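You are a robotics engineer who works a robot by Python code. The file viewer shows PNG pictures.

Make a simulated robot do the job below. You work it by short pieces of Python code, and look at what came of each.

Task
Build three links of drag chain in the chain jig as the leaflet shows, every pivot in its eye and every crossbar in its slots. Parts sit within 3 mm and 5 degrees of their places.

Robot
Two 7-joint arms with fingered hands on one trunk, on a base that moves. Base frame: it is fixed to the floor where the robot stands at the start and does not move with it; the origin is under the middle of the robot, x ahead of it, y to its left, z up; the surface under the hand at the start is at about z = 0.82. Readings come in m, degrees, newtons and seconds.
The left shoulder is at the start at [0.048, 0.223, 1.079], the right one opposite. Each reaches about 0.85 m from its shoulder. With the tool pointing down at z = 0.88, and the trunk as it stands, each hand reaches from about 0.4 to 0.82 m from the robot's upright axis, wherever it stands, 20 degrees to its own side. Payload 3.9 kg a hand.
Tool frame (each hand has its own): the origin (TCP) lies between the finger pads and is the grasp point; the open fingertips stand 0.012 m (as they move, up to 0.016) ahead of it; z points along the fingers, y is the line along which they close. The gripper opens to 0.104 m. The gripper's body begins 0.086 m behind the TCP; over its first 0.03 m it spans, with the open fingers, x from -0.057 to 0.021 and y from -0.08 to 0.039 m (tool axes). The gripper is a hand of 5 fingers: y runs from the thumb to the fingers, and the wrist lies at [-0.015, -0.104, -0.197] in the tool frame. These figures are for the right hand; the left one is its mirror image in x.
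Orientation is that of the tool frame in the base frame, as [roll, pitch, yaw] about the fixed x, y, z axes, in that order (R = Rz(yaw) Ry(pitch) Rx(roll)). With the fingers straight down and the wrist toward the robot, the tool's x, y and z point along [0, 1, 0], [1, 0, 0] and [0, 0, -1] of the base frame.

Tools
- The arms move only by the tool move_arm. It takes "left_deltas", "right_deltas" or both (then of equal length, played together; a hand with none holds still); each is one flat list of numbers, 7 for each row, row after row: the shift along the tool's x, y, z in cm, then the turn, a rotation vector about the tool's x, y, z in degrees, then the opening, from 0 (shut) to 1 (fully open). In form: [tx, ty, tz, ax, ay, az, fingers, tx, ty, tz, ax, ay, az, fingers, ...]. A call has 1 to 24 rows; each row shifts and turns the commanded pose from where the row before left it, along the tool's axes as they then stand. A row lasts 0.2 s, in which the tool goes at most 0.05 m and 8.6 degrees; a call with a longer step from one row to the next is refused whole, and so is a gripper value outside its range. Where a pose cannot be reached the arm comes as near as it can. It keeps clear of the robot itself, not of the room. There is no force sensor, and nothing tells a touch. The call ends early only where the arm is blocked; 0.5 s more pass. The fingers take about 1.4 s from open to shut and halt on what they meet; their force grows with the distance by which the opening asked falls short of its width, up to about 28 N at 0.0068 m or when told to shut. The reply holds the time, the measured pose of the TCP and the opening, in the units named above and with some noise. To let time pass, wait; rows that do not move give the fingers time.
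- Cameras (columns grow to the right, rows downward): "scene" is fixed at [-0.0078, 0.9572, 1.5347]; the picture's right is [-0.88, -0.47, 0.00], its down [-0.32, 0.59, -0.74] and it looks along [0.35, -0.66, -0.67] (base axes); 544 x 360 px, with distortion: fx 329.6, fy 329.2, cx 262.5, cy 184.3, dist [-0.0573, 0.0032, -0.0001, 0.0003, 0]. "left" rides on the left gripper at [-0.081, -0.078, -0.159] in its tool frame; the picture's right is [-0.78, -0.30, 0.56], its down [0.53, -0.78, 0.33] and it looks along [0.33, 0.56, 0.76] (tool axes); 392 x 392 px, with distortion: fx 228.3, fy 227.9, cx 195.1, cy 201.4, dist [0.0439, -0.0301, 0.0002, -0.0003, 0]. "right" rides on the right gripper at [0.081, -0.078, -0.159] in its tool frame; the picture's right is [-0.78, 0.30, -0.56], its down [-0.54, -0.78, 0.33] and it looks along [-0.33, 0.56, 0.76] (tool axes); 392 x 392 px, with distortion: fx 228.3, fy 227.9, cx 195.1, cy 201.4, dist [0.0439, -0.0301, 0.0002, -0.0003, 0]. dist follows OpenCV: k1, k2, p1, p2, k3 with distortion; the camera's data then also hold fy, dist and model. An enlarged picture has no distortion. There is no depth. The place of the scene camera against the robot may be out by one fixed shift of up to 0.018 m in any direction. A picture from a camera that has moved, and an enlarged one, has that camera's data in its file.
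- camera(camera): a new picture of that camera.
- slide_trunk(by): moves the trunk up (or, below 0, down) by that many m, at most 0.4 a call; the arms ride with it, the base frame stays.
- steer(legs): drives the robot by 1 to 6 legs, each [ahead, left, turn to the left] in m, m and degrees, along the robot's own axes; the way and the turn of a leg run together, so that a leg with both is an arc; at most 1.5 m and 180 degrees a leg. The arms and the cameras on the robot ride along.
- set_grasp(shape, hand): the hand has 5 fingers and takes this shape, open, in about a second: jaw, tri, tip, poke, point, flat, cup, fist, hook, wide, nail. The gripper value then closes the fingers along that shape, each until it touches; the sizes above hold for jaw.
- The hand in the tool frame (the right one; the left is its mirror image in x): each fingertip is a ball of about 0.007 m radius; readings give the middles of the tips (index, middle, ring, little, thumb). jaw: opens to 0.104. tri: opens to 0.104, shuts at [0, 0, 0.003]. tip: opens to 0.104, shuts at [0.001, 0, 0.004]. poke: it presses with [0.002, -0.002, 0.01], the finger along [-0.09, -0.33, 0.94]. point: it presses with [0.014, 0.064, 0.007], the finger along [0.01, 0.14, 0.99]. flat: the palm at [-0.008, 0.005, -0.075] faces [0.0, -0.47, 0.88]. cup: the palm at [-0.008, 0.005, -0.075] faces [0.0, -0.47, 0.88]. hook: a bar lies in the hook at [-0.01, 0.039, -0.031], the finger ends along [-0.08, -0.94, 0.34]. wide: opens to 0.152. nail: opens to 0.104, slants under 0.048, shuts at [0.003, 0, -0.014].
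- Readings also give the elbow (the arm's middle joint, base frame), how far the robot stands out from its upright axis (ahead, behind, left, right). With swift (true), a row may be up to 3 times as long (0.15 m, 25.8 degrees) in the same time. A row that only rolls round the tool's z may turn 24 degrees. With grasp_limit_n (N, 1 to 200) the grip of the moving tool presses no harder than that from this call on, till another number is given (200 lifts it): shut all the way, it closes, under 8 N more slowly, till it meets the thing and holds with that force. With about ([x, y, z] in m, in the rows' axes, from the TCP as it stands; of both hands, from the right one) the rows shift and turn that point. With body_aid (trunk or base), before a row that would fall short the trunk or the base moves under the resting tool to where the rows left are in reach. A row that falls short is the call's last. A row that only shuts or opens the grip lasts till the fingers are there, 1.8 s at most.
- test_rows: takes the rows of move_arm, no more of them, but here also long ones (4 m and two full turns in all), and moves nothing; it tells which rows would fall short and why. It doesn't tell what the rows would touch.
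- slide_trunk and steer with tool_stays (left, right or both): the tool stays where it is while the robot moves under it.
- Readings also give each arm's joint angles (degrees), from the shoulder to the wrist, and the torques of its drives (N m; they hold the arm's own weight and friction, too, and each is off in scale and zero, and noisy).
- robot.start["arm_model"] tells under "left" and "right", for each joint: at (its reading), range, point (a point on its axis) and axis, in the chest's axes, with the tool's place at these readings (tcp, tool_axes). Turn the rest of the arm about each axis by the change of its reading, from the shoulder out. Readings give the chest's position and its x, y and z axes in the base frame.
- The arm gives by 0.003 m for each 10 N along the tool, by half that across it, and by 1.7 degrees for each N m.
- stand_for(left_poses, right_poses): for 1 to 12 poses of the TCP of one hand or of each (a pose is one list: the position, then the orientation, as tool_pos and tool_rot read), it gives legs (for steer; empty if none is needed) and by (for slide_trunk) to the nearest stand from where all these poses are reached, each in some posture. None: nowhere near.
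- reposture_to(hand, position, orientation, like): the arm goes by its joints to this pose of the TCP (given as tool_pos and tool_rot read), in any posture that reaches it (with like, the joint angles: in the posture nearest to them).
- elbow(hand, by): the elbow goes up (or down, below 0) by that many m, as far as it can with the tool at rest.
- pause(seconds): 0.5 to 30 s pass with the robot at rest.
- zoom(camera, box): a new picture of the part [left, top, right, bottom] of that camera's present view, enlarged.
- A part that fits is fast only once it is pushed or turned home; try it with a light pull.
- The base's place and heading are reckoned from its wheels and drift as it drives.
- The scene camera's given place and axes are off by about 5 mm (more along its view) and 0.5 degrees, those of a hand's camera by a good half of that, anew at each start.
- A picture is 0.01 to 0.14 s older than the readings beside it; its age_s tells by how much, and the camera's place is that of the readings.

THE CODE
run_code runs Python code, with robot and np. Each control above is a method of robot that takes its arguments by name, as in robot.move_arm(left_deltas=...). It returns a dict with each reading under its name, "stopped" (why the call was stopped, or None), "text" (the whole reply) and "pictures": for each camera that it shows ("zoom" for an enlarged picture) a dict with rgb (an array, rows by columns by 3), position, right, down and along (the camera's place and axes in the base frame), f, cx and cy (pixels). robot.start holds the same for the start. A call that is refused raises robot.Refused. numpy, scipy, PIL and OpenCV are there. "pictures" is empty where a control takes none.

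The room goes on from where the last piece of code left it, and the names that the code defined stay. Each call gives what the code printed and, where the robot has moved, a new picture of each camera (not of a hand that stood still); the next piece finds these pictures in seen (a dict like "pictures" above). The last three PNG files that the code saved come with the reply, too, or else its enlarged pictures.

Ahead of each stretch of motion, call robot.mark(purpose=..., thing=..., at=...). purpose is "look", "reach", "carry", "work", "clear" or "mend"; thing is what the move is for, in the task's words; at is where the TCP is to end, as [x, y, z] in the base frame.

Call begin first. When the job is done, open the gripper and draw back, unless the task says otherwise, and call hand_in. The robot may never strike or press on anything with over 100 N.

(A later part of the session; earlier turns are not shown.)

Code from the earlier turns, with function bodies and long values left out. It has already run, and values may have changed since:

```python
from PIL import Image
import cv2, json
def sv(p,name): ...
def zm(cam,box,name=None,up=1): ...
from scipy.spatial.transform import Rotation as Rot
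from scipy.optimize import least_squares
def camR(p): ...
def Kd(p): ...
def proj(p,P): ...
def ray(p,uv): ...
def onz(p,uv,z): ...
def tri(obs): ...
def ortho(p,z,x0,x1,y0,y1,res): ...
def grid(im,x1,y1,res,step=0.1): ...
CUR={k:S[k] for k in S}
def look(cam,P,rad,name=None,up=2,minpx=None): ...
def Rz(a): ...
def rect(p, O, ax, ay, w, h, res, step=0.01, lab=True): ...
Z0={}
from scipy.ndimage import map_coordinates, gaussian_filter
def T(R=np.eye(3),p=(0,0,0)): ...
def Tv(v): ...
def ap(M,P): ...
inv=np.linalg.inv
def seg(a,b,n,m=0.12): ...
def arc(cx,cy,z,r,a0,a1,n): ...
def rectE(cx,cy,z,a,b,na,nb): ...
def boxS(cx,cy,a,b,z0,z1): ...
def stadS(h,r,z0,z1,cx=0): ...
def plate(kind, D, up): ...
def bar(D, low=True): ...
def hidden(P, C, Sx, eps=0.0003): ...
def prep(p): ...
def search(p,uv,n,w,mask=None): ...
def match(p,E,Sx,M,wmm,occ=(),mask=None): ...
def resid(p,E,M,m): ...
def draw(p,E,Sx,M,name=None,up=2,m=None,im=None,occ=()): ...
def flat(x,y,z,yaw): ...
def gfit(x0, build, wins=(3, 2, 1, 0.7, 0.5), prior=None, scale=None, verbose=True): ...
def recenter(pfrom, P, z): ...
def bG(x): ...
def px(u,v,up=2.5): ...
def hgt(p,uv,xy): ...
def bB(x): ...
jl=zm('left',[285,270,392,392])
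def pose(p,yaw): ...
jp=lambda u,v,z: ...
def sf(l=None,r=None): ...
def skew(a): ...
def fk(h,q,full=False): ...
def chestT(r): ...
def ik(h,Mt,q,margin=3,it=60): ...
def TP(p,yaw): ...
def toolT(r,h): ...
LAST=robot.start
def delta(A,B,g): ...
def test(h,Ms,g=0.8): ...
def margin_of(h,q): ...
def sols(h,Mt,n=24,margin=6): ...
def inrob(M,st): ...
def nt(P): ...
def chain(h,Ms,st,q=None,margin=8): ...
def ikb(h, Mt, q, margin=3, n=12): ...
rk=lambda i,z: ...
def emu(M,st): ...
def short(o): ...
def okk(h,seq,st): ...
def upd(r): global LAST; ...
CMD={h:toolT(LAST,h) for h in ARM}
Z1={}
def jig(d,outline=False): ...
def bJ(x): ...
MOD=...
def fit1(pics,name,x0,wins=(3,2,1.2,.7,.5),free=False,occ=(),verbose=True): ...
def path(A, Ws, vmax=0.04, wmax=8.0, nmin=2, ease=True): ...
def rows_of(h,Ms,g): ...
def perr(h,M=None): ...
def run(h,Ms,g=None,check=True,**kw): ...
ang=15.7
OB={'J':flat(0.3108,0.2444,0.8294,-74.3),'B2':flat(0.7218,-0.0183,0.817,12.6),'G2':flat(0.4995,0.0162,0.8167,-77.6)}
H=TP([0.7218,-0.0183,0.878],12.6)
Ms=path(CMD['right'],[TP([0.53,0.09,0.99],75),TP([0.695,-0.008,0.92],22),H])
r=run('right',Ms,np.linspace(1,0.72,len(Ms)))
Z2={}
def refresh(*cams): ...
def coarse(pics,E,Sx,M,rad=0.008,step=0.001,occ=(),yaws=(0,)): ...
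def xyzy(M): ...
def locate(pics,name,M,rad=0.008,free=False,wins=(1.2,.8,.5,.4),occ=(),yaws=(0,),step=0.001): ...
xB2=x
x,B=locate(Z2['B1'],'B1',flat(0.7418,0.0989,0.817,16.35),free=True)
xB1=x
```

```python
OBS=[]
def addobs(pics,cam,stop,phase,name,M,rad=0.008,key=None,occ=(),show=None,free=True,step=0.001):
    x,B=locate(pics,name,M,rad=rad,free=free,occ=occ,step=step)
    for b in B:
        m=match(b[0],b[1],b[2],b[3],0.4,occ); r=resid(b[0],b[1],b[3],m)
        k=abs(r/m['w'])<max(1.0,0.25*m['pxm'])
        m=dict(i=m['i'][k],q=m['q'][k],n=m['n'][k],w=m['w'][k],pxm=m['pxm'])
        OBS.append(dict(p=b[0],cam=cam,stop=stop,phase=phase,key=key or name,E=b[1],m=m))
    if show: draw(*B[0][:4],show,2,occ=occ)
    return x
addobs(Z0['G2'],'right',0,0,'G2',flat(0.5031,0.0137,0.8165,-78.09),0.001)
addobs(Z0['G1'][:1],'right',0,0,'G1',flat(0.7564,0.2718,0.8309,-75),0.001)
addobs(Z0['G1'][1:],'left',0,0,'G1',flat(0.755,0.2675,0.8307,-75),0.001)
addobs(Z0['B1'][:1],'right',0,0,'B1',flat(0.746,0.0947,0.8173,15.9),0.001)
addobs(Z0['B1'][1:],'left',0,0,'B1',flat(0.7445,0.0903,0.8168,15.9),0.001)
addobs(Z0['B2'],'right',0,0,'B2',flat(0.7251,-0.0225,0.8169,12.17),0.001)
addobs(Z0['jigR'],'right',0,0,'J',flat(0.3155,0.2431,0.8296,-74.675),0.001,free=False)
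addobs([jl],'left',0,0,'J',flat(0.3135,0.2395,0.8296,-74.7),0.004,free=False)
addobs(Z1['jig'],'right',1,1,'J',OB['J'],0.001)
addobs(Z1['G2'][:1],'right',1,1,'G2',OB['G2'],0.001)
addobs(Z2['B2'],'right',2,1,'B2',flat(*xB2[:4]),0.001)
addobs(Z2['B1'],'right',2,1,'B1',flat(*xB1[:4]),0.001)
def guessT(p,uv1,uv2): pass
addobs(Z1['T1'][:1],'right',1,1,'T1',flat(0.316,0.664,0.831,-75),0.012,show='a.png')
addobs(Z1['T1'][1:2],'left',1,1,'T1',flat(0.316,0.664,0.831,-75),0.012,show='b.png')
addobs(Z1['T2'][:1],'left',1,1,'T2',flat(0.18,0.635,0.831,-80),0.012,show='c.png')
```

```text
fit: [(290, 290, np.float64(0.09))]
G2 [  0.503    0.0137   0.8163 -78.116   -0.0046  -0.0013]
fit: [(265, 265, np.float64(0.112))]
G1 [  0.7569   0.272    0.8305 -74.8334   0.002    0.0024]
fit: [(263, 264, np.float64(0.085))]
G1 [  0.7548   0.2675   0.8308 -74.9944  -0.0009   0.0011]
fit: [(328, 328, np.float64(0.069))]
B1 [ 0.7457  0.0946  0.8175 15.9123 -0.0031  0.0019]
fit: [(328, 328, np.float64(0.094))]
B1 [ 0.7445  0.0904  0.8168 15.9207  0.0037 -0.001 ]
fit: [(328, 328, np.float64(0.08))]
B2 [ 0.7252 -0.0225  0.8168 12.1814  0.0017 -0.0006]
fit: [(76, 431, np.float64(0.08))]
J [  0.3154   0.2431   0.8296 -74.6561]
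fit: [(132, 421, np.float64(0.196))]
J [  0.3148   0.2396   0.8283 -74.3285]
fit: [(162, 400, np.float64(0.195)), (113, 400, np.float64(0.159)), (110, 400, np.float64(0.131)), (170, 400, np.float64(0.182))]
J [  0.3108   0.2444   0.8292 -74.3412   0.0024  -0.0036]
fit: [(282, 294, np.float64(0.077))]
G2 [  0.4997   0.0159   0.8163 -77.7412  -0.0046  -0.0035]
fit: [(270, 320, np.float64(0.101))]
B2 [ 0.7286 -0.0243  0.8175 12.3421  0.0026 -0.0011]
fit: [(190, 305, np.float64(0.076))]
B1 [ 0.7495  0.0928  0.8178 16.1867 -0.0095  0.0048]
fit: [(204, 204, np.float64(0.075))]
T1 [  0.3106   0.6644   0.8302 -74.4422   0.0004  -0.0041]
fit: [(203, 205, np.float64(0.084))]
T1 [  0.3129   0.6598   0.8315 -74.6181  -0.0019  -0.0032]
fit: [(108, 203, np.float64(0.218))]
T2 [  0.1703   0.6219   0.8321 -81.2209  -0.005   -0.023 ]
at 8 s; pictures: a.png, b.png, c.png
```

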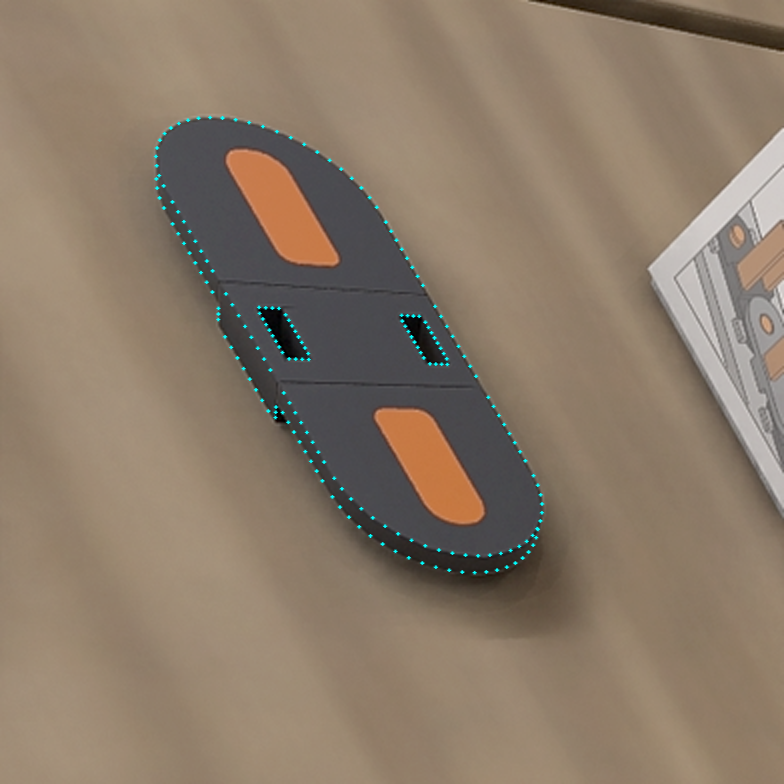

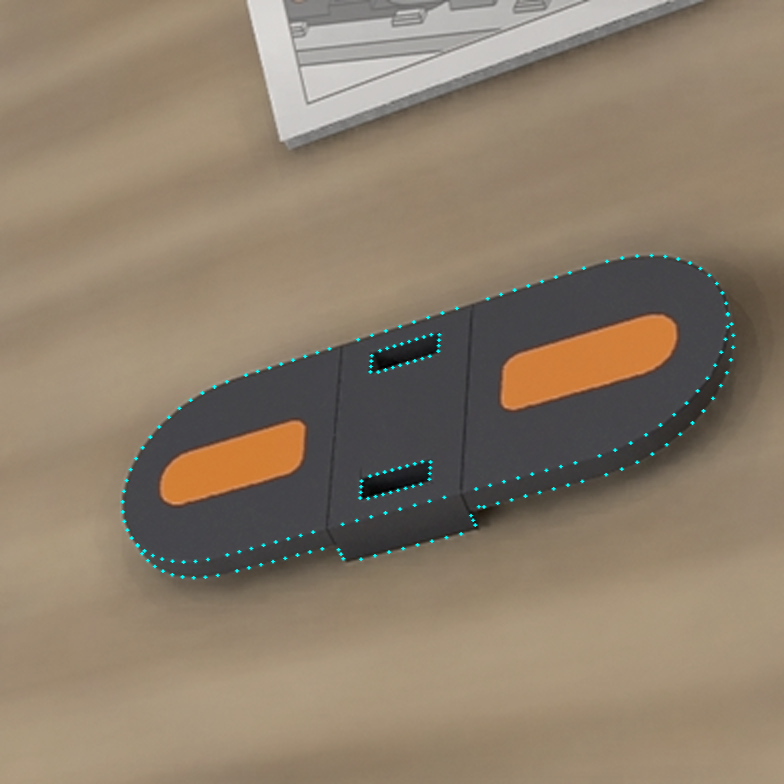

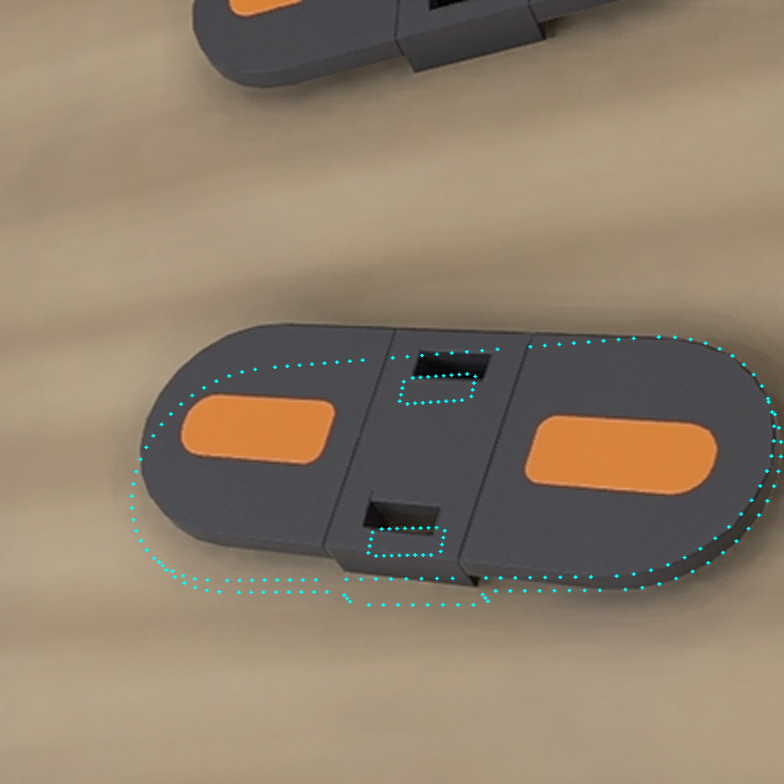

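```python
OBS.pop()
addobs(Z1['T2'][:1],'left',1,1,'T2',flat(0.176,0.624,0.831,-87),0.008,show='c.png')
addobs(Z1['T1'][2:],'scene',1,1,'T1',flat(0.322,0.665,0.831,-74.5),0.012,free=False)
addobs(Z1['T2'][1:],'scene',1,1,'T2',flat(0.186,0.633,0.831,-87),0.012,free=False,show='a.png')
addobs(Z1['jigS'],'scene',1,1,'J',flat(0.315,0.243,0.829,-74.3),0.012,free=False,show='b.png')
addobs(Z2['hS'],'scene',1,1,'B1',flat(0.745,0.09,0.817,16),0.015,free=False,step=0.0015)
addobs(Z2['hS'],'scene',1,1,'B2',flat(0.725,-0.025,0.817,12.3),0.015,free=False,step=0.0015)
```

```text
fit: [(194, 203, np.float64(0.061))]
T2 [  0.1761   0.6228   0.8322 -88.333    0.0043  -0.0055]
fit: [(204, 204, np.float64(0.123))]
T1 [  0.3174   0.6734   0.8405 -75.001 ]
fit: [(201, 204, np.float64(0.156))]
T2 [  0.1805   0.6377   0.8391 -88.7551]
fit: [(160, 386, np.float64(0.372)), (189, 386, np.float64(0.325))]
J [  0.3149   0.2463   0.8309 -74.6824]
fit: [(329, 329, np.float64(0.145))]
B1 [ 0.7398  0.1057  0.8307 14.8539]
fit: [(326, 329, np.float64(0.177))]
B2 [ 0.7177 -0.0105  0.8305 11.0051]
at 8 s; pictures: c.png, a.png, b.png
```

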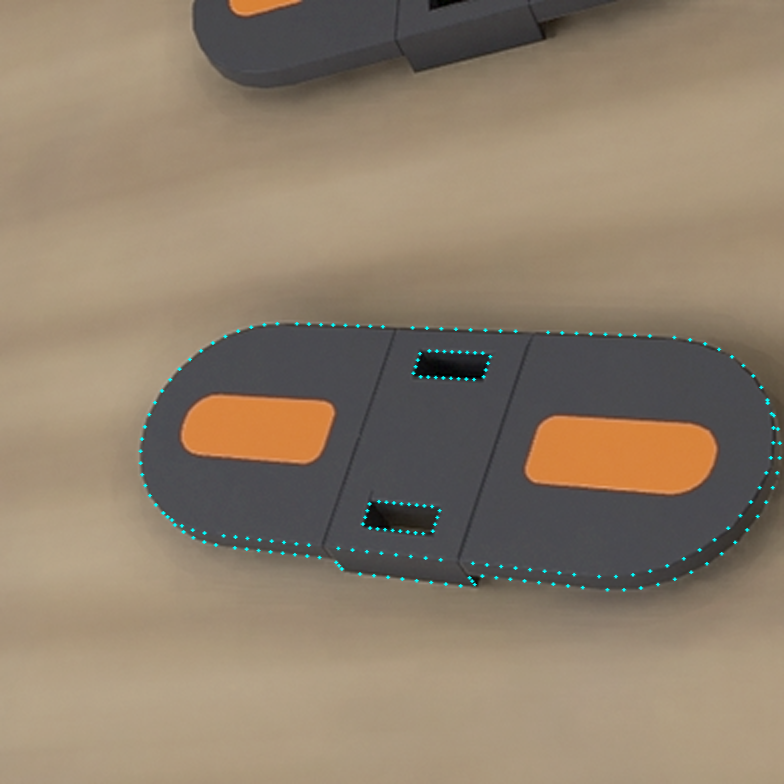

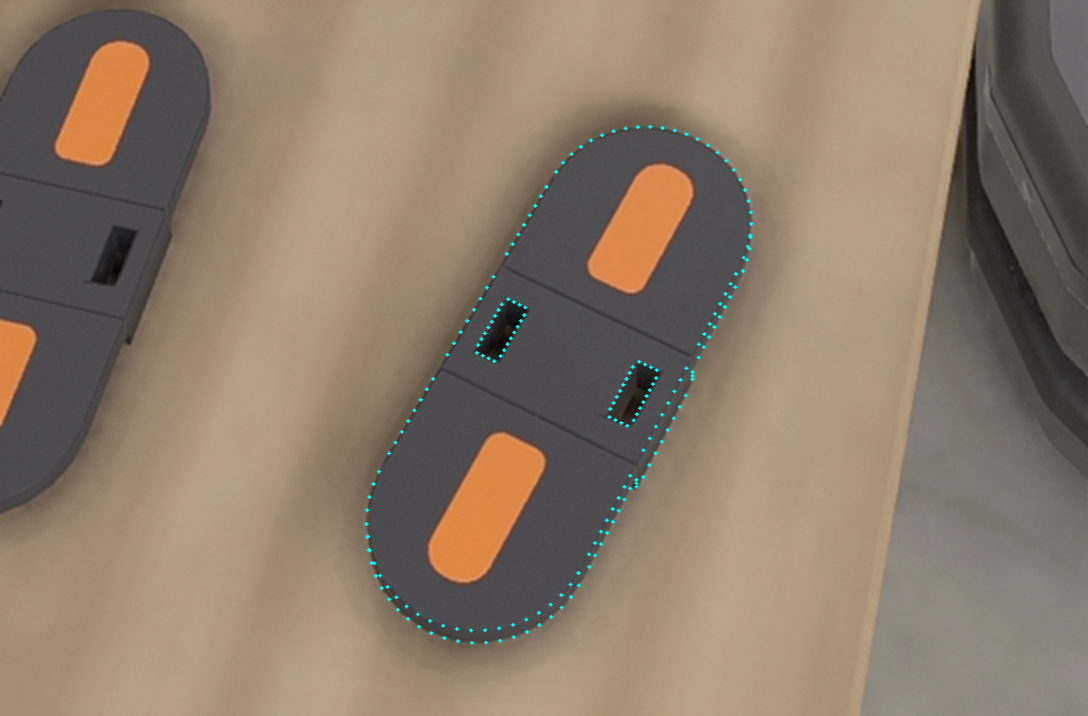

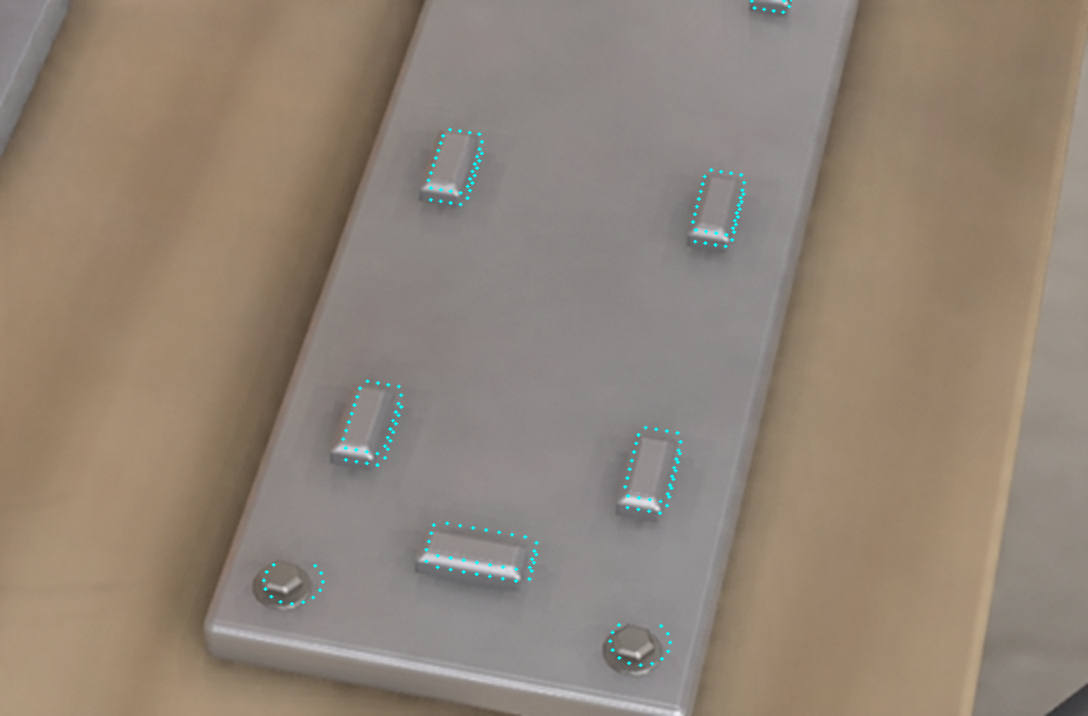

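```python
OBS=[o for o in OBS if not(o['cam']=='scene' and o['key']=='J')]
CAL={c:np.zeros(6) for c in ('left','right','scene')}
PH={0:np.zeros(3),1:np.zeros(3)}; REF=1
ZOFF={'B1':0,'B2':0,'G2':0,'G1':.014,'T1':.014,'T2':.014}
WO={'J':[0.3108,0.2444,-74.3],'B1':[.746,.094,16.2],'B2':[.726,-.022,12.3],'G1':[.753,.273,-74.6],'G2':[.4995,.016,-77.7],'T1':[.312,.662,-74.5],'T2':[.176,.623,-88.3]}
ZT=[0.817,0.8294]
def camT(p): return T(camR(p),p['position'])
def withT(p,C):
    q=dict(p); q['position']=C[:3,3]; q['right'],q['down'],q['along']=C[:3,0],C[:3,1],C[:3,2]; return q
def cal(p,cam):
    q=withT(p,camT(p)@Tv(CAL[cam])); q['raw']=p; return q
def BA(verbose=True):
    stops=sorted({(o['cam'],o['stop']) for o in OBS if o['cam']!='scene'}); keys=sorted({o['key'] for o in OBS}); phs=[k for k in PH if k!=REF]
    x0=np.r_[CAL['left'],CAL['right'],CAL['scene'],ZT,np.ravel([PH[k] for k in phs]),np.ravel([WO[k] for k in keys]),np.zeros(6*len(stops))]
    i1=20+3*len(phs); i2=i1+3*len(keys)
    for o in OBS:
        o['C']=camT(o['p']); o['P']=o['E'][o['m']['i'],:3]
    def one(o,x):
        C=o['C']@Tv(x[6*['left','right','scene'].index(o['cam']):][:6])
        if o['cam']!='scene':
            C=C@Tv(x[i2+6*stops.index((o['cam'],o['stop'])):][:6])
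            if o['phase']!=REF:
                a=x[20+3*phs.index(o['phase']):]; C=flat(a[0],a[1],0,a[2])@C
        a=x[i1+3*keys.index(o['key']):]
        z=x[19] if o['key']=='J' else (x[19]+ZOFF[o['key']] if o['key'].endswith('j') else x[18]+ZOFF[o['key']])
        Q=ap(inv(C)@flat(a[0],a[1],z,a[2]),o['P']); p=o['p']; m=o['m']
        uv=Q[:,:2]/Q[:,2:]*p['f']+[p['cx'],p['cy']]
        return ((uv-m['q'])*m['n']).sum(1)*m['w']
    def f(x):
        r=[one(o,x)/(2.5 if o['key']=='J' else 1.2) for o in OBS]
        r+=[x[:6]/np.r_[[.003]*3,[.005]*3],x[6:12]/np.r_[[.003]*3,[.005]*3],x[12:18]/np.r_[[.012]*3,[.01]*3],(x[i2:].reshape(-1,6)/np.r_[[.00015]*3,[.0006]*3]).ravel()]
        return np.concatenate(r)
    s=least_squares(f,x0,x_scale='jac'); x=s.x
    sd=np.sqrt(np.diag(np.linalg.pinv(s.jac.T@s.jac)))
    for i,c in enumerate(['left','right','scene']): CAL[c]=x[6*i:6*i+6]
    ZT[:]=x[18:20]
    for i,k in enumerate(phs): PH[k]=x[20+3*i:23+3*i]
    for i,k in enumerate(keys): WO[k]=x[i1+3*i:i1+3*i+3]
    if verbose:
        for i,c in enumerate(['left','right','scene']): print(c,np.round(CAL[c]*1000,2),'sd',np.round(sd[6*i:6*i+6]*1000,2))
        print('ZT',ZT,sd[18:20],'PH',PH)
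        for i,k in enumerate(keys): print(k,WO[k],np.round(sd[i1+3*i:i1+3*i+2]*1000,2))
        print([(o['cam'][0],o['stop'],o['key'],round(float(np.sqrt(np.mean(one(o,x)**2))/o['m']['pxm']),2)) for o in OBS])
        print('stop noise',np.round(x[i2:].reshape(-1,6)*1000,2))
BA()
```

```text
left [ 0.07 -1.13 -0.05  0.58  0.39  0.42] sd [1.32 1.46 1.84 1.75 1.21 2.05]
right [ 3.09  3.69  0.57 -0.11  1.55  2.28] sd [1.23 0.98 1.68 1.53 1.11 2.01]
scene [  6.45  -3.24  14.09  -1.43  -0.9  -12.22] sd [2.75 1.7  1.51 0.49 2.02 1.84]
ZT [np.float64(0.817403896136986), np.float64(0.8297798851327705)] [0.0021 0.0021] PH {0: array([0.    , 0.0001, 0.303 ]), 1: array([0., 0., 0.])}
B1 [ 0.7447  0.0932 16.085 ] [0.3  0.79]
B2 [ 0.7237 -0.024  12.2942] [0.23 0.74]
G1 [  0.7542   0.2704 -74.7953] [0.72 0.82]
G2 [  0.5014   0.0117 -77.8783] [0.2  0.23]
J [  0.3135   0.2403 -74.4798] [0.62 0.41]
T1 [  0.3146   0.66   -74.5148] [1.68 0.46]
T2 [  0.1779   0.6233 -88.2257] [1.59 0.76]
[('r', 0, 'G2', 0.16), ('r', 0, 'G1', 0.15), ('l', 0, 'G1', 0.13), ('r', 0, 'B1', 0.14), ('l', 0, 'B1', 0.15), ('r', 0, 'B2', 0.14), ('r', 0, 'J', 0.16), ('l', 0, 'J', 0.34), ('r', 1, 'J', 0.23), ('r', 1, 'J', 0.18), ('r', 1, 'J', 0.18), ('r', 1, 'J', 0.2), ('r', 1, 'G2', 0.15), ('r', 2, 'B2', 0.14), ('r', 2, 'B1', 0.12), ('r', 1, 'T1', 0.16), ('l', 1, 'T1', 0.15), ('l', 1, 'T2', 0.15), ('s', 1, 'T1', 0.16), ('s', 1, 'T2', 0.16), ('s', 1, 'B1', 0.19), ('s', 1, 'B2', 0.21)]
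stop noise [[-0.04  0.01 -0.08  0.15  0.04  0.05]
 [ 0.04 -0.02  0.08 -0.14 -0.03 -0.05]
 [ 0.   -0.02  0.05 -0.39 -0.36 -0.06]
 [ 0.1  -0.04 -0.18 -0.03  0.69  0.48]
 [-0.09  0.07  0.13  0.42 -0.3  -0.39]]
at 8 s; pictures: none, as the robot has not moved
```

```python
def tips(h): return ap(toolT(LAST,h),np.array(LAST[h+'_fingertips']))
def drawtips(p,h,im=None,up=2,name=None,r=0.007):
    if im is None: im=cv2.resize((255*(p['rgb']/255.)**0.7).astype(np.uint8),None,fx=up,fy=up,interpolation=cv2.INTER_CUBIC)
    for c in tips(h):
        d=c-p['position']; d/=np.linalg.norm(d); a=np.cross(d,[0,0.3,1]); a/=np.linalg.norm(a); b=np.cross(d,a)
        t=np.linspace(0,2*np.pi,28,endpoint=False)[:,None]
        for u in proj(p,c+r*(np.cos(t)*a+np.sin(t)*b)):
            cv2.circle(im,(int(((u[0]+.5)*up-.5)*16),int(((u[1]+.5)*up-.5)*16)),18,(255,0,255),-1,cv2.LINE_AA,4)
    if name: Image.fromarray(im).save(name)
    return im
p=cal(zm('right',[175,165,240,230]),'right'); drawtips(p,'right',name='a.png',up=2.5)
p=cal(zm('right',[140,265,205,330]),'right'); drawtips(p,'right',name='b.png',up=2.5)
p=cal(Z2['hS'][0],'scene'); im=drawtips(p,'right',up=4); Image.fromarray(im[200:1000,650:1500]).save('c.png')
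```

```text
at 8 s; pictures: a.png, b.png, c.png
```

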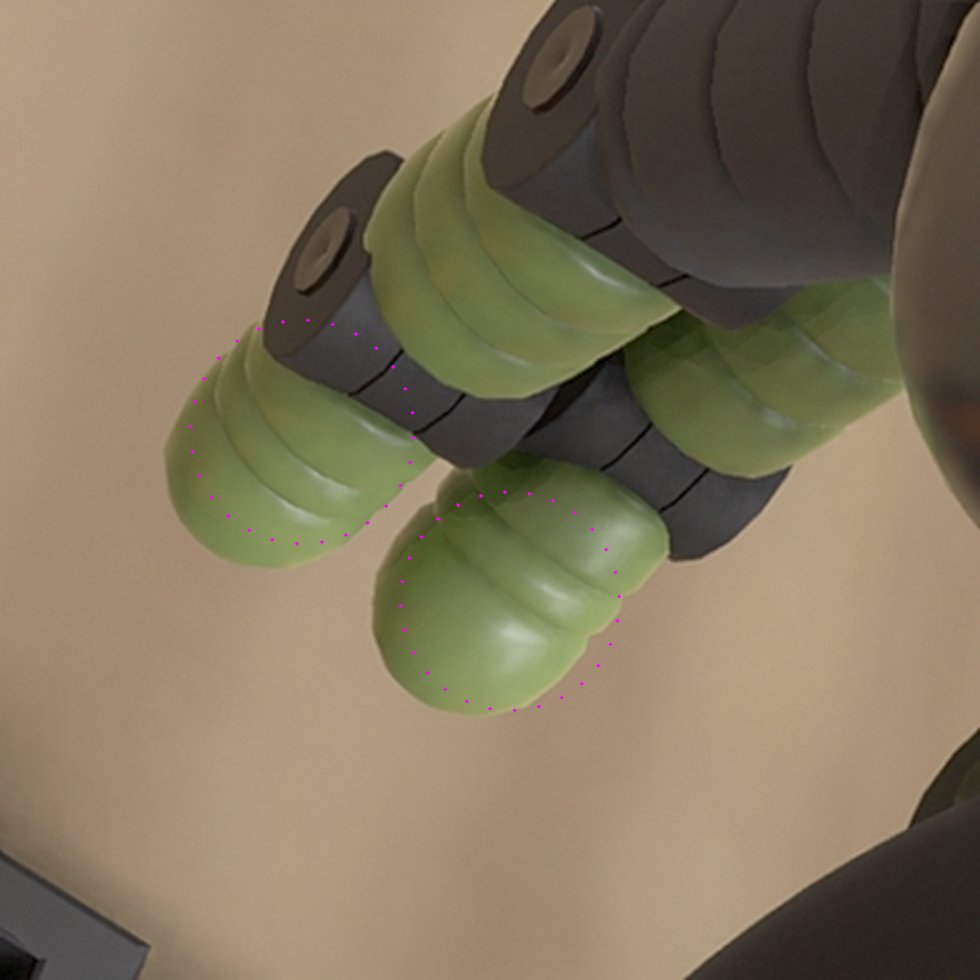

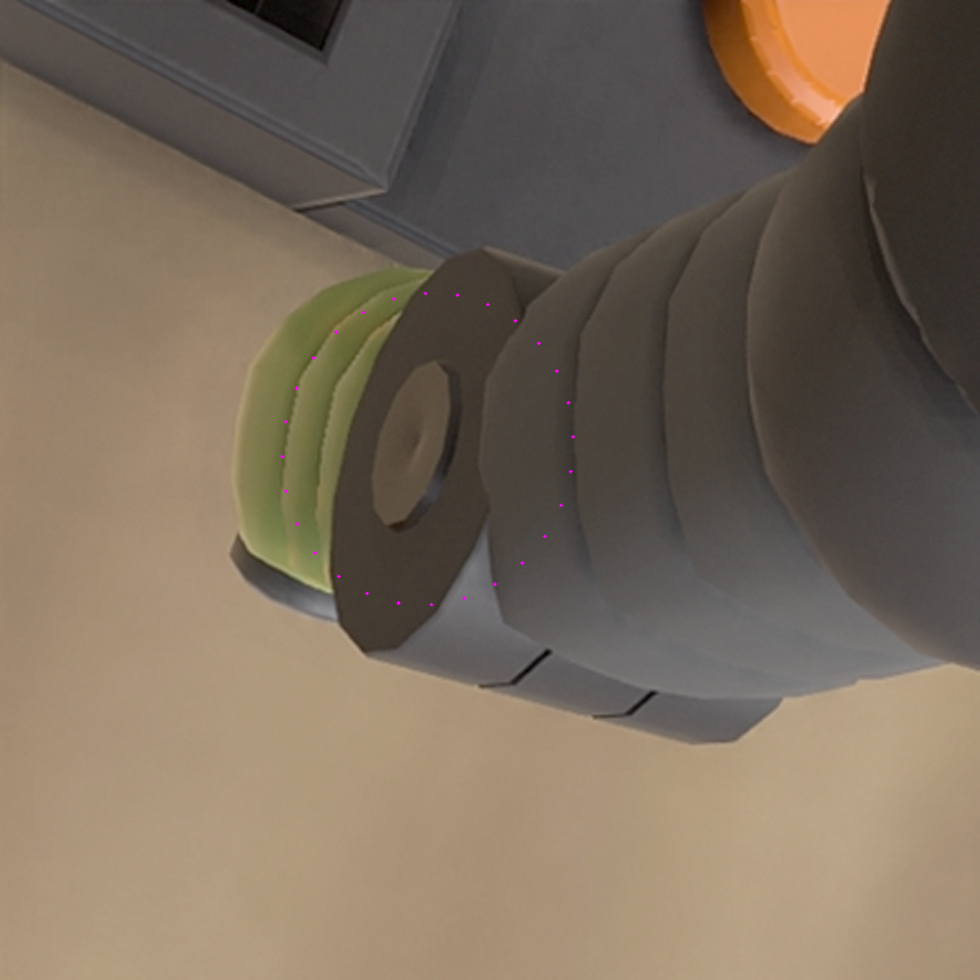

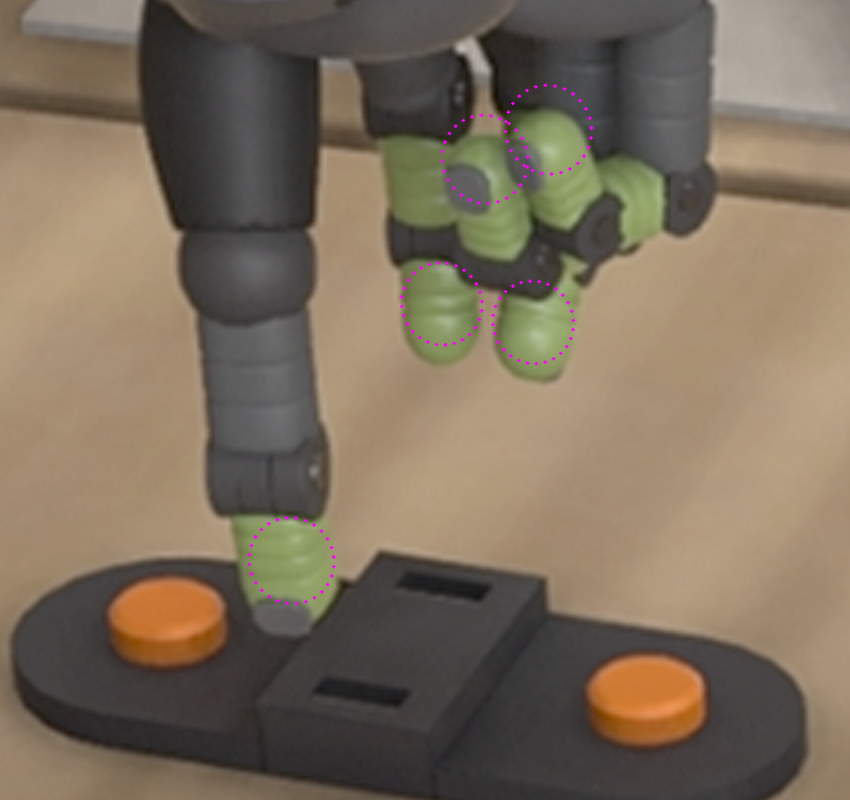

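```python
import inspect
ZPRI=[0.8203,0.0002]
_ls=least_squares
def BA(verbose=True):
    stops=sorted({(o['cam'],o['stop']) for o in OBS if o['cam']!='scene'}); keys=sorted({o['key'] for o in OBS}); phs=[k for k in PH if k!=REF]
    x0=np.r_[CAL['left'],CAL['right'],CAL['scene'],ZT,np.ravel([PH[k] for k in phs]),np.ravel([WO[k] for k in keys]),np.zeros(6*len(stops))]
    i1=20+3*len(phs); i2=i1+3*len(keys)
    for o in OBS:
        o['C']=camT(o['p'].get('raw',o['p'])); o['P']=o['E'][o['m']['i'],:3]
    def one(o,x):
        C=o['C']@Tv(x[6*['left','right','scene'].index(o['cam']):][:6])
        if o['cam']!='scene':
            C=C@Tv(x[i2+6*stops.index((o['cam'],o['stop'])):][:6])
            if o['phase']!=REF:
                a=x[20+3*phs.index(o['phase']):]; C=flat(a[0],a[1],0,a[2])@C
        a=x[i1+3*keys.index(o['key']):]
        z=x[19] if o['key']=='J' else (x[19]+ZOFF[o['key']] if o['key'].endswith('j') else x[18]+ZOFF[o['key']])
        Q=ap(inv(C)@flat(a[0],a[1],z,a[2]),o['P']); p=o['p']; m=o['m']
        uv=Q[:,:2]/Q[:,2:]*p['f']+[p['cx'],p['cy']]
        return ((uv-m['q'])*m['n']).sum(1)*m['w']
    def f(x):
        r=[one(o,x)/(2.5 if o['key']=='J' else 1.2) for o in OBS]
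        r+=[[(x[18]-ZPRI[0])/ZPRI[1]],x[:6]/np.r_[[.003]*3,[.005]*3],x[6:12]/np.r_[[.003]*3,[.005]*3],x[12:18]/np.r_[[.012]*3,[.01]*3],(x[i2:].reshape(-1,6)/np.r_[[.00015]*3,[.0006]*3]).ravel()]
        return np.concatenate(r)
    s=least_squares(f,x0,x_scale='jac'); x=s.x
    sd=np.sqrt(np.diag(np.linalg.pinv(s.jac.T@s.jac)))
    for i,c in enumerate(['left','right','scene']): CAL[c]=x[6*i:6*i+6]
    ZT[:]=map(float,x[18:20])
    for i,k in enumerate(phs): PH[k]=x[20+3*i:23+3*i]
    for i,k in enumerate(keys): WO[k]=x[i1+3*i:i1+3*i+3]
    for k in keys:
        z=ZT[1] if k=='J' else (ZT[1] if k.endswith('j') else ZT[0])+ZOFF[k]
        OB[k]=flat(WO[k][0],WO[k][1],z,WO[k][2])
    if verbose:
        for i,c in enumerate(['left','right','scene']): print(c,np.round(CAL[c]*1000,2),'sd',np.round(sd[6*i:6*i+6]*1000,2))
        print('ZT',np.round(ZT,4),sd[18:20],'PH',PH)
        for i,k in enumerate(keys): print(k,WO[k],np.round(sd[i1+3*i:i1+3*i+2]*1000,2))
        print([(o['cam'][0],o['stop'],o['key'],round(float(np.sqrt(np.mean(one(o,x)**2))/o['m']['pxm']),2)) for o in OBS])
        print('stop noise',np.round(x[i2:].reshape(-1,6)*1000,2))
BA()
def sync(h): CMD[h]=toolT(LAST,h)
sync('right')
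G=TP([WO['B2'][0],WO['B2'][1],0.8333],WO['B2'][2])
Ms=path(CMD['right'],[T(p=[0,0,0.018])@G,G],vmax=0.015)
r=run('right',Ms); refresh('right','scene')
p=cal(look('right',OB['B2'][:3,3]+[0,0,.008],0.075),'right'); im=draw(p,*MOD['B2'],OB['B2'],up=2.5); drawtips(p,'right',im,2.5,'a.png')
p=cal(zm('scene',[175,80,265,140]),'scene'); im=drawtips(p,'right',up=4); Image.fromarray(im[400:1200,600:1550]).save('c.png')
```

```text
left [-1.49 -2.03 -2.19  0.71  0.37  0.38] sd [0.67 1.31 0.96 1.75 1.21 2.05]
right [ 4.68  2.75 -1.61 -0.11  1.58  2.29] sd [0.41 0.69 0.54 1.53 1.11 2.01]
scene [  6.44  -5.39  12.17  -1.45  -0.89 -12.21] sd [2.75 0.65 0.56 0.49 2.02 1.84]
ZT [0.8203 0.8326] [0.0002 0.0003] PH {0: array([0.    , 0.0001, 0.3042]), 1: array([0., 0., 0.])}
B1 [ 0.7447  0.0932 16.0836] [0.3  0.79]
B2 [ 0.7237 -0.024  12.294 ] [0.23 0.74]
G1 [  0.7542   0.2704 -74.7932] [0.72 0.82]
G2 [  0.5014   0.0117 -77.8784] [0.2  0.23]
J [  0.3135   0.2403 -74.4816] [0.62 0.41]
T1 [  0.3146   0.66   -74.5168] [1.68 0.46]
T2 [  0.1779   0.6232 -88.2286] [1.59 0.76]
[('r', 0, 'G2', 0.16), ('r', 0, 'G1', 0.15), ('l', 0, 'G1', 0.13), ('r', 0, 'B1', 0.14), ('l', 0, 'B1', 0.15), ('r', 0, 'B2', 0.14), ('r', 0, 'J', 0.16), ('l', 0, 'J', 0.34), ('r', 1, 'J', 0.23), ('r', 1, 'J', 0.18), ('r', 1, 'J', 0.18), ('r', 1, 'J', 0.2), ('r', 1, 'G2', 0.15), ('r', 2, 'B2', 0.14), ('r', 2, 'B1', 0.12), ('r', 1, 'T1', 0.16), ('l', 1, 'T1', 0.15), ('l', 1, 'T2', 0.15), ('s', 1, 'T1', 0.16), ('s', 1, 'T2', 0.16), ('s', 1, 'B1', 0.19), ('s', 1, 'B2', 0.21)]
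stop noise [[-0.04  0.01 -0.08  0.15  0.04  0.05]
 [ 0.04 -0.02  0.07 -0.14 -0.03 -0.05]
 [ 0.   -0.02  0.05 -0.39 -0.36 -0.05]
 [ 0.1  -0.04 -0.18 -0.03  0.69  0.48]
 [-0.09  0.06  0.13  0.42 -0.3  -0.39]]
t 9.5 stopped None rows 5 pos [0.7241, -0.0243, 0.8344] [-179.6, 0.2, 12.2] err(u,v,z) [0.4 0.3 1.1] [-0.18  0.41 -0.09] gap 0.0739 q [112.7, 50.0, -126.1, 69.6, -95.2, 99.4, -39.5]
at 10 s; pictures: scene, right, a.png, c.png
```

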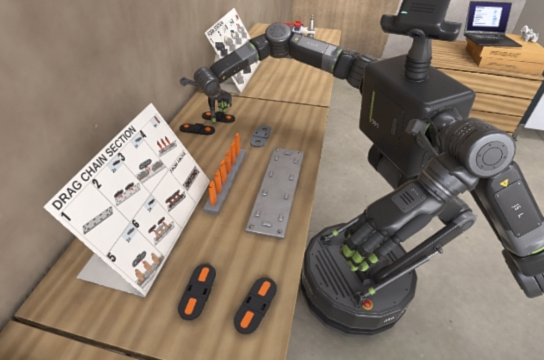

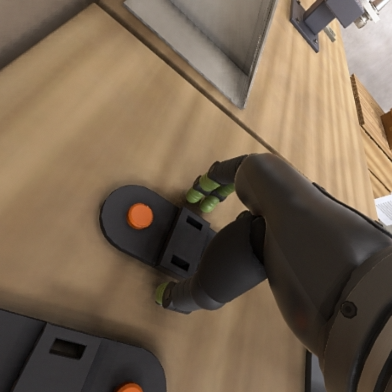

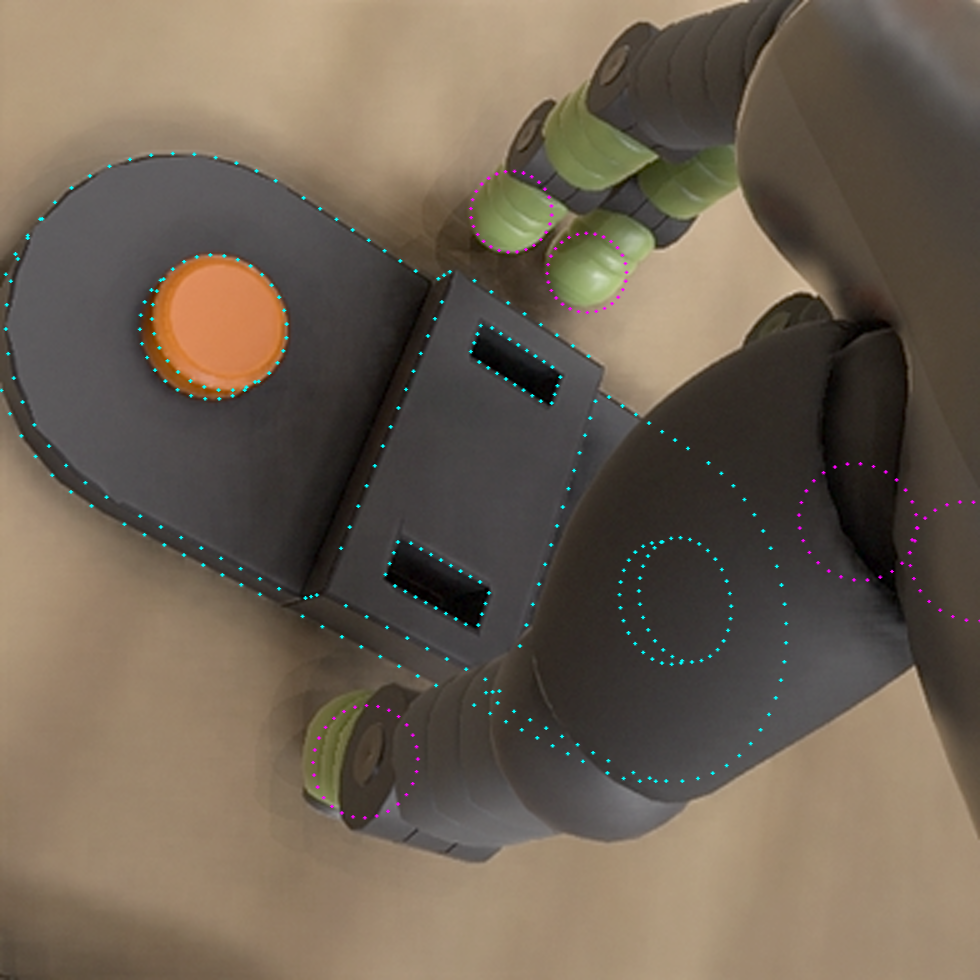

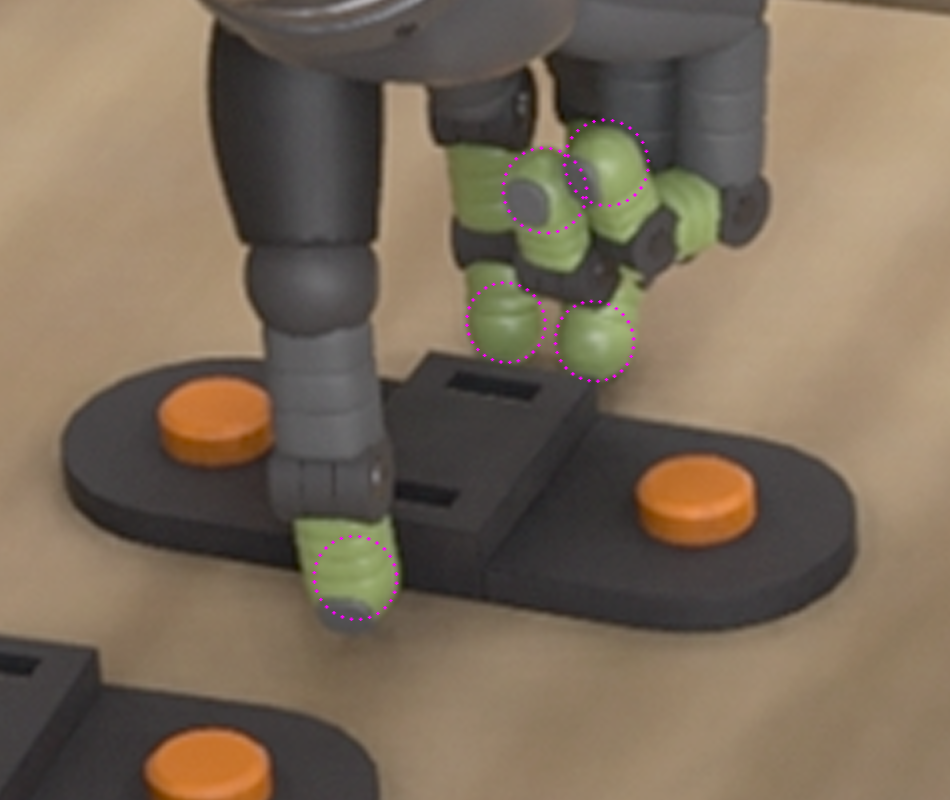

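```python
A=T(p=[0,0,-0.0015])@CMD['right']
r=run('right',[A,A],[0.66,0.0]); print(r['right_fingertips']); refresh('right','scene')
p=cal(look('right',OB['B2'][:3,3]+[0,0,.008],0.075),'right')
x,B=fit1([p],'B2',xyzy(OB['B2']),wins=(2,1.2,.7,.4),free=True); print(x)
im=draw(*B[0][:4],up=2.5); drawtips(p,'right',im,2.5,'a.png')
p=cal(zm('scene',[175,80,265,140]),'scene'); im=drawtips(p,'right',up=4); Image.fromarray(im[400:1200,600:1550]).save('c.png')
```

```text
t 11.0 stopped None rows 2 pos [0.7249, -0.0247, 0.833] [-179.8, 0.1, 12.1] err(u,v,z) [1.  0.9 1.2] [-0.09  0.21 -0.19] gap 0.0487 q [112.5, 50.1, -126.1, 69.5, -95.3, 99.2, -39.6]
[[0.0092, 0.0306, 0.004], [-0.0082, 0.0312, 0.0034], [-0.0256, -0.0081, -0.0584], [-0.0366, -0.0079, -0.0641], [-0.0007, -0.0339, 0.0035]]
fit: [(214, 320, np.float64(0.105))]
[ 0.7234 -0.0244  0.8209 12.0447  0.0071  0.0022]
at 11 s; pictures: scene, right, a.png, c.png
```

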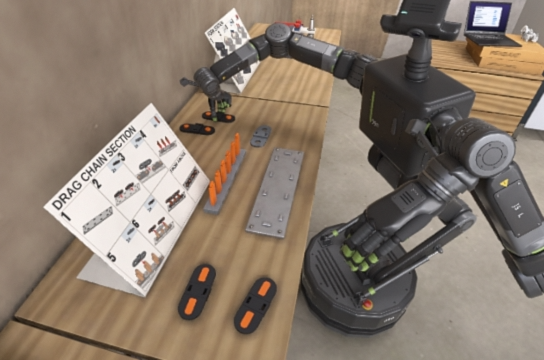

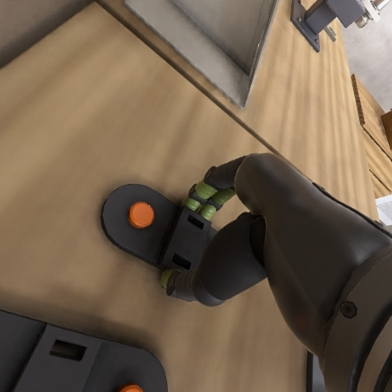

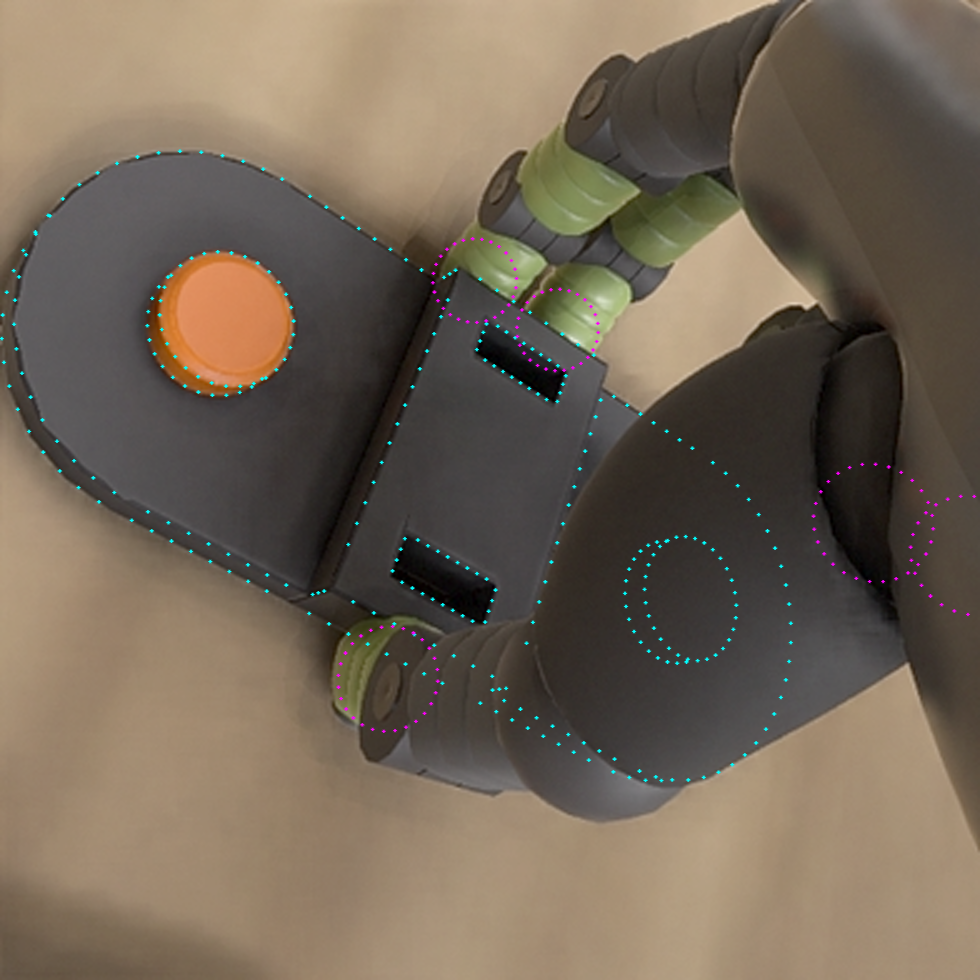

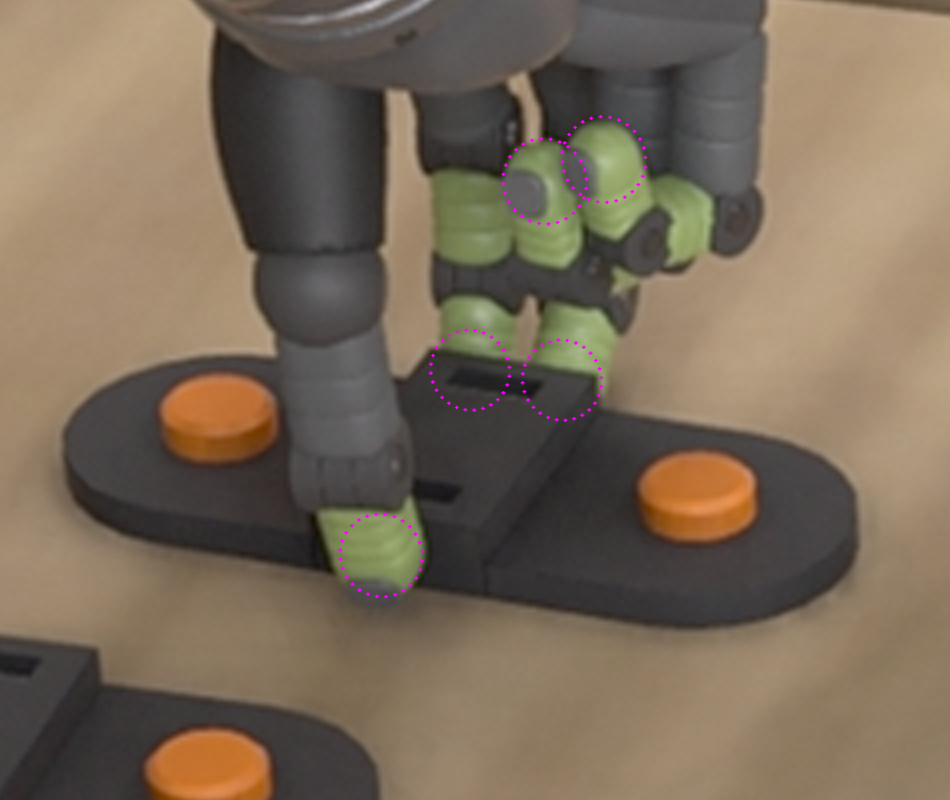

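```python
def M6(x): return flat(*x[:4])@Tv([0,0,0,x[4],x[5],0])
ang=WO['J'][2]+90; eu=Rz(ang)@[0,-1,0]; ev=Rz(ang)@[1,0,0]
HND=inv(toolT(LAST,'right'))@M6(x)
goal=OB['J']@flat(0.09,0,0,180)
Tg=goal@inv(HND)
robot.mark(purpose='carry',thing='first black plate with pivots up',at=[float(v) for v in Tg[:3,3]])
sync('right'); A=CMD['right']; up=lambda M,z: T(p=[0,0,z])@M
def mid(A,B,f,z):
    R=Rot.from_rotvec(Rot.from_matrix(B[:3,:3]@A[:3,:3].T).as_rotvec()*f).as_matrix()@A[:3,:3]
    p=A[:3,3]*(1-f)+B[:3,3]*f; p[2]=z; return T(R,p)
Ms=path(A,[up(A,0.025),mid(A,Tg,0.15,0.92),mid(A,Tg,0.5,0.955),mid(A,Tg,0.9,0.915),up(Tg,0.022)],vmax=0.038)
r=run('right',Ms); print(r['right_fingertips']); refresh('right','scene')
```

```text
t 15.6 stopped None rows 16 pos [0.3379, 0.1563, 0.8659] [179.8, -0.2, 105.5] err(u,v,z) [-1.2  0.5 -0.8] [-0.01  0.17 -0.07] gap 0.0 q [121.3, 22.0, -114.6, 134.9, -108.2, 93.3, -36.5]
[[0.0093, 0.0026, 0.0033], [-0.0082, 0.0031, 0.0035], [-0.0256, -0.0081, -0.0584], [-0.0366, -0.0079, -0.0641], [0.0013, 0.0002, 0.0016]]
at 16 s; pictures: scene, right
```

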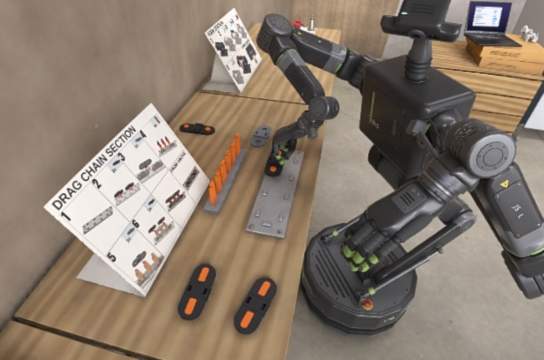

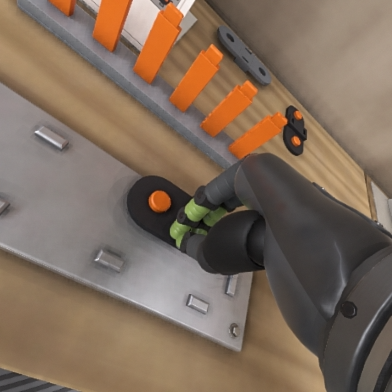

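```python
print(LAST['text'])
pr=cal(zm('right',[105,140,275,310],'a.png',2.5),'right')
ps=cal(zm('scene',[235,130,325,190],'b.png',2),'scene')
```

```text
t: 15.6
left_tool_pos: [-0.0147, 0.5356, 1.0704]
left_tool_rot: [-179.9, 0.1, 137.2]
left_finger_gap: 0.1037
left_shape: jaw
left_fingertips: [[-0.0061, 0.0576, 0.002], [0.0108, 0.059, 0.0033], [0.0282, 0.0607, -0.0003], [0.0429, 0.0572, -0.0195], [-0.0001, -0.059, 0.002]]
left_joint angles: [65.4, 74.4, -10.6, 112.7, 80.3, -105.4, 25.7]
left_joint torques: [7.99, 6.0, 5.07, -0.24, -0.35, 0.66, -0.02]
left_elbow: [-0.2932, 0.4169, 1.0439]
right_tool_pos: [0.3379, 0.1563, 0.8659]
right_tool_rot: [179.8, -0.2, 105.5]
right_finger_gap: 0.0
right_shape: tri
right_fingertips: [[0.0093, 0.0026, 0.0033], [-0.0082, 0.0031, 0.0035], [-0.0256, -0.0081, -0.0584], [-0.0366, -0.0079, -0.0641], [0.0013, 0.0002, 0.0016]]
right_joint angles: [121.3, 22.0, -114.6, 134.9, -108.2, 93.3, -36.5]
right_joint torques: [12.86, 2.49, 3.87, 0.29, -0.37, 0.78, 0.28]
right_elbow: [0.4794, -0.0251, 1.1951]
right joints allow a turn about the tool's z of: [250.0, -90.0]
trunk travel left (down, up): [-0.2, 0.191]
robot x, y, heading: [0.0052, -0.0493, 47.3]
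stands out: [0.489, 0.415, 0.612, 0.401]
chest position: [0.0142, -0.0395, 1.0803]
chest axes: [[0.6735, 0.727, -0.1341], [-0.7337, 0.6794, -0.0016], [0.09, 0.0994, 0.991]]
at 16 s; pictures: a.png, b.png
```

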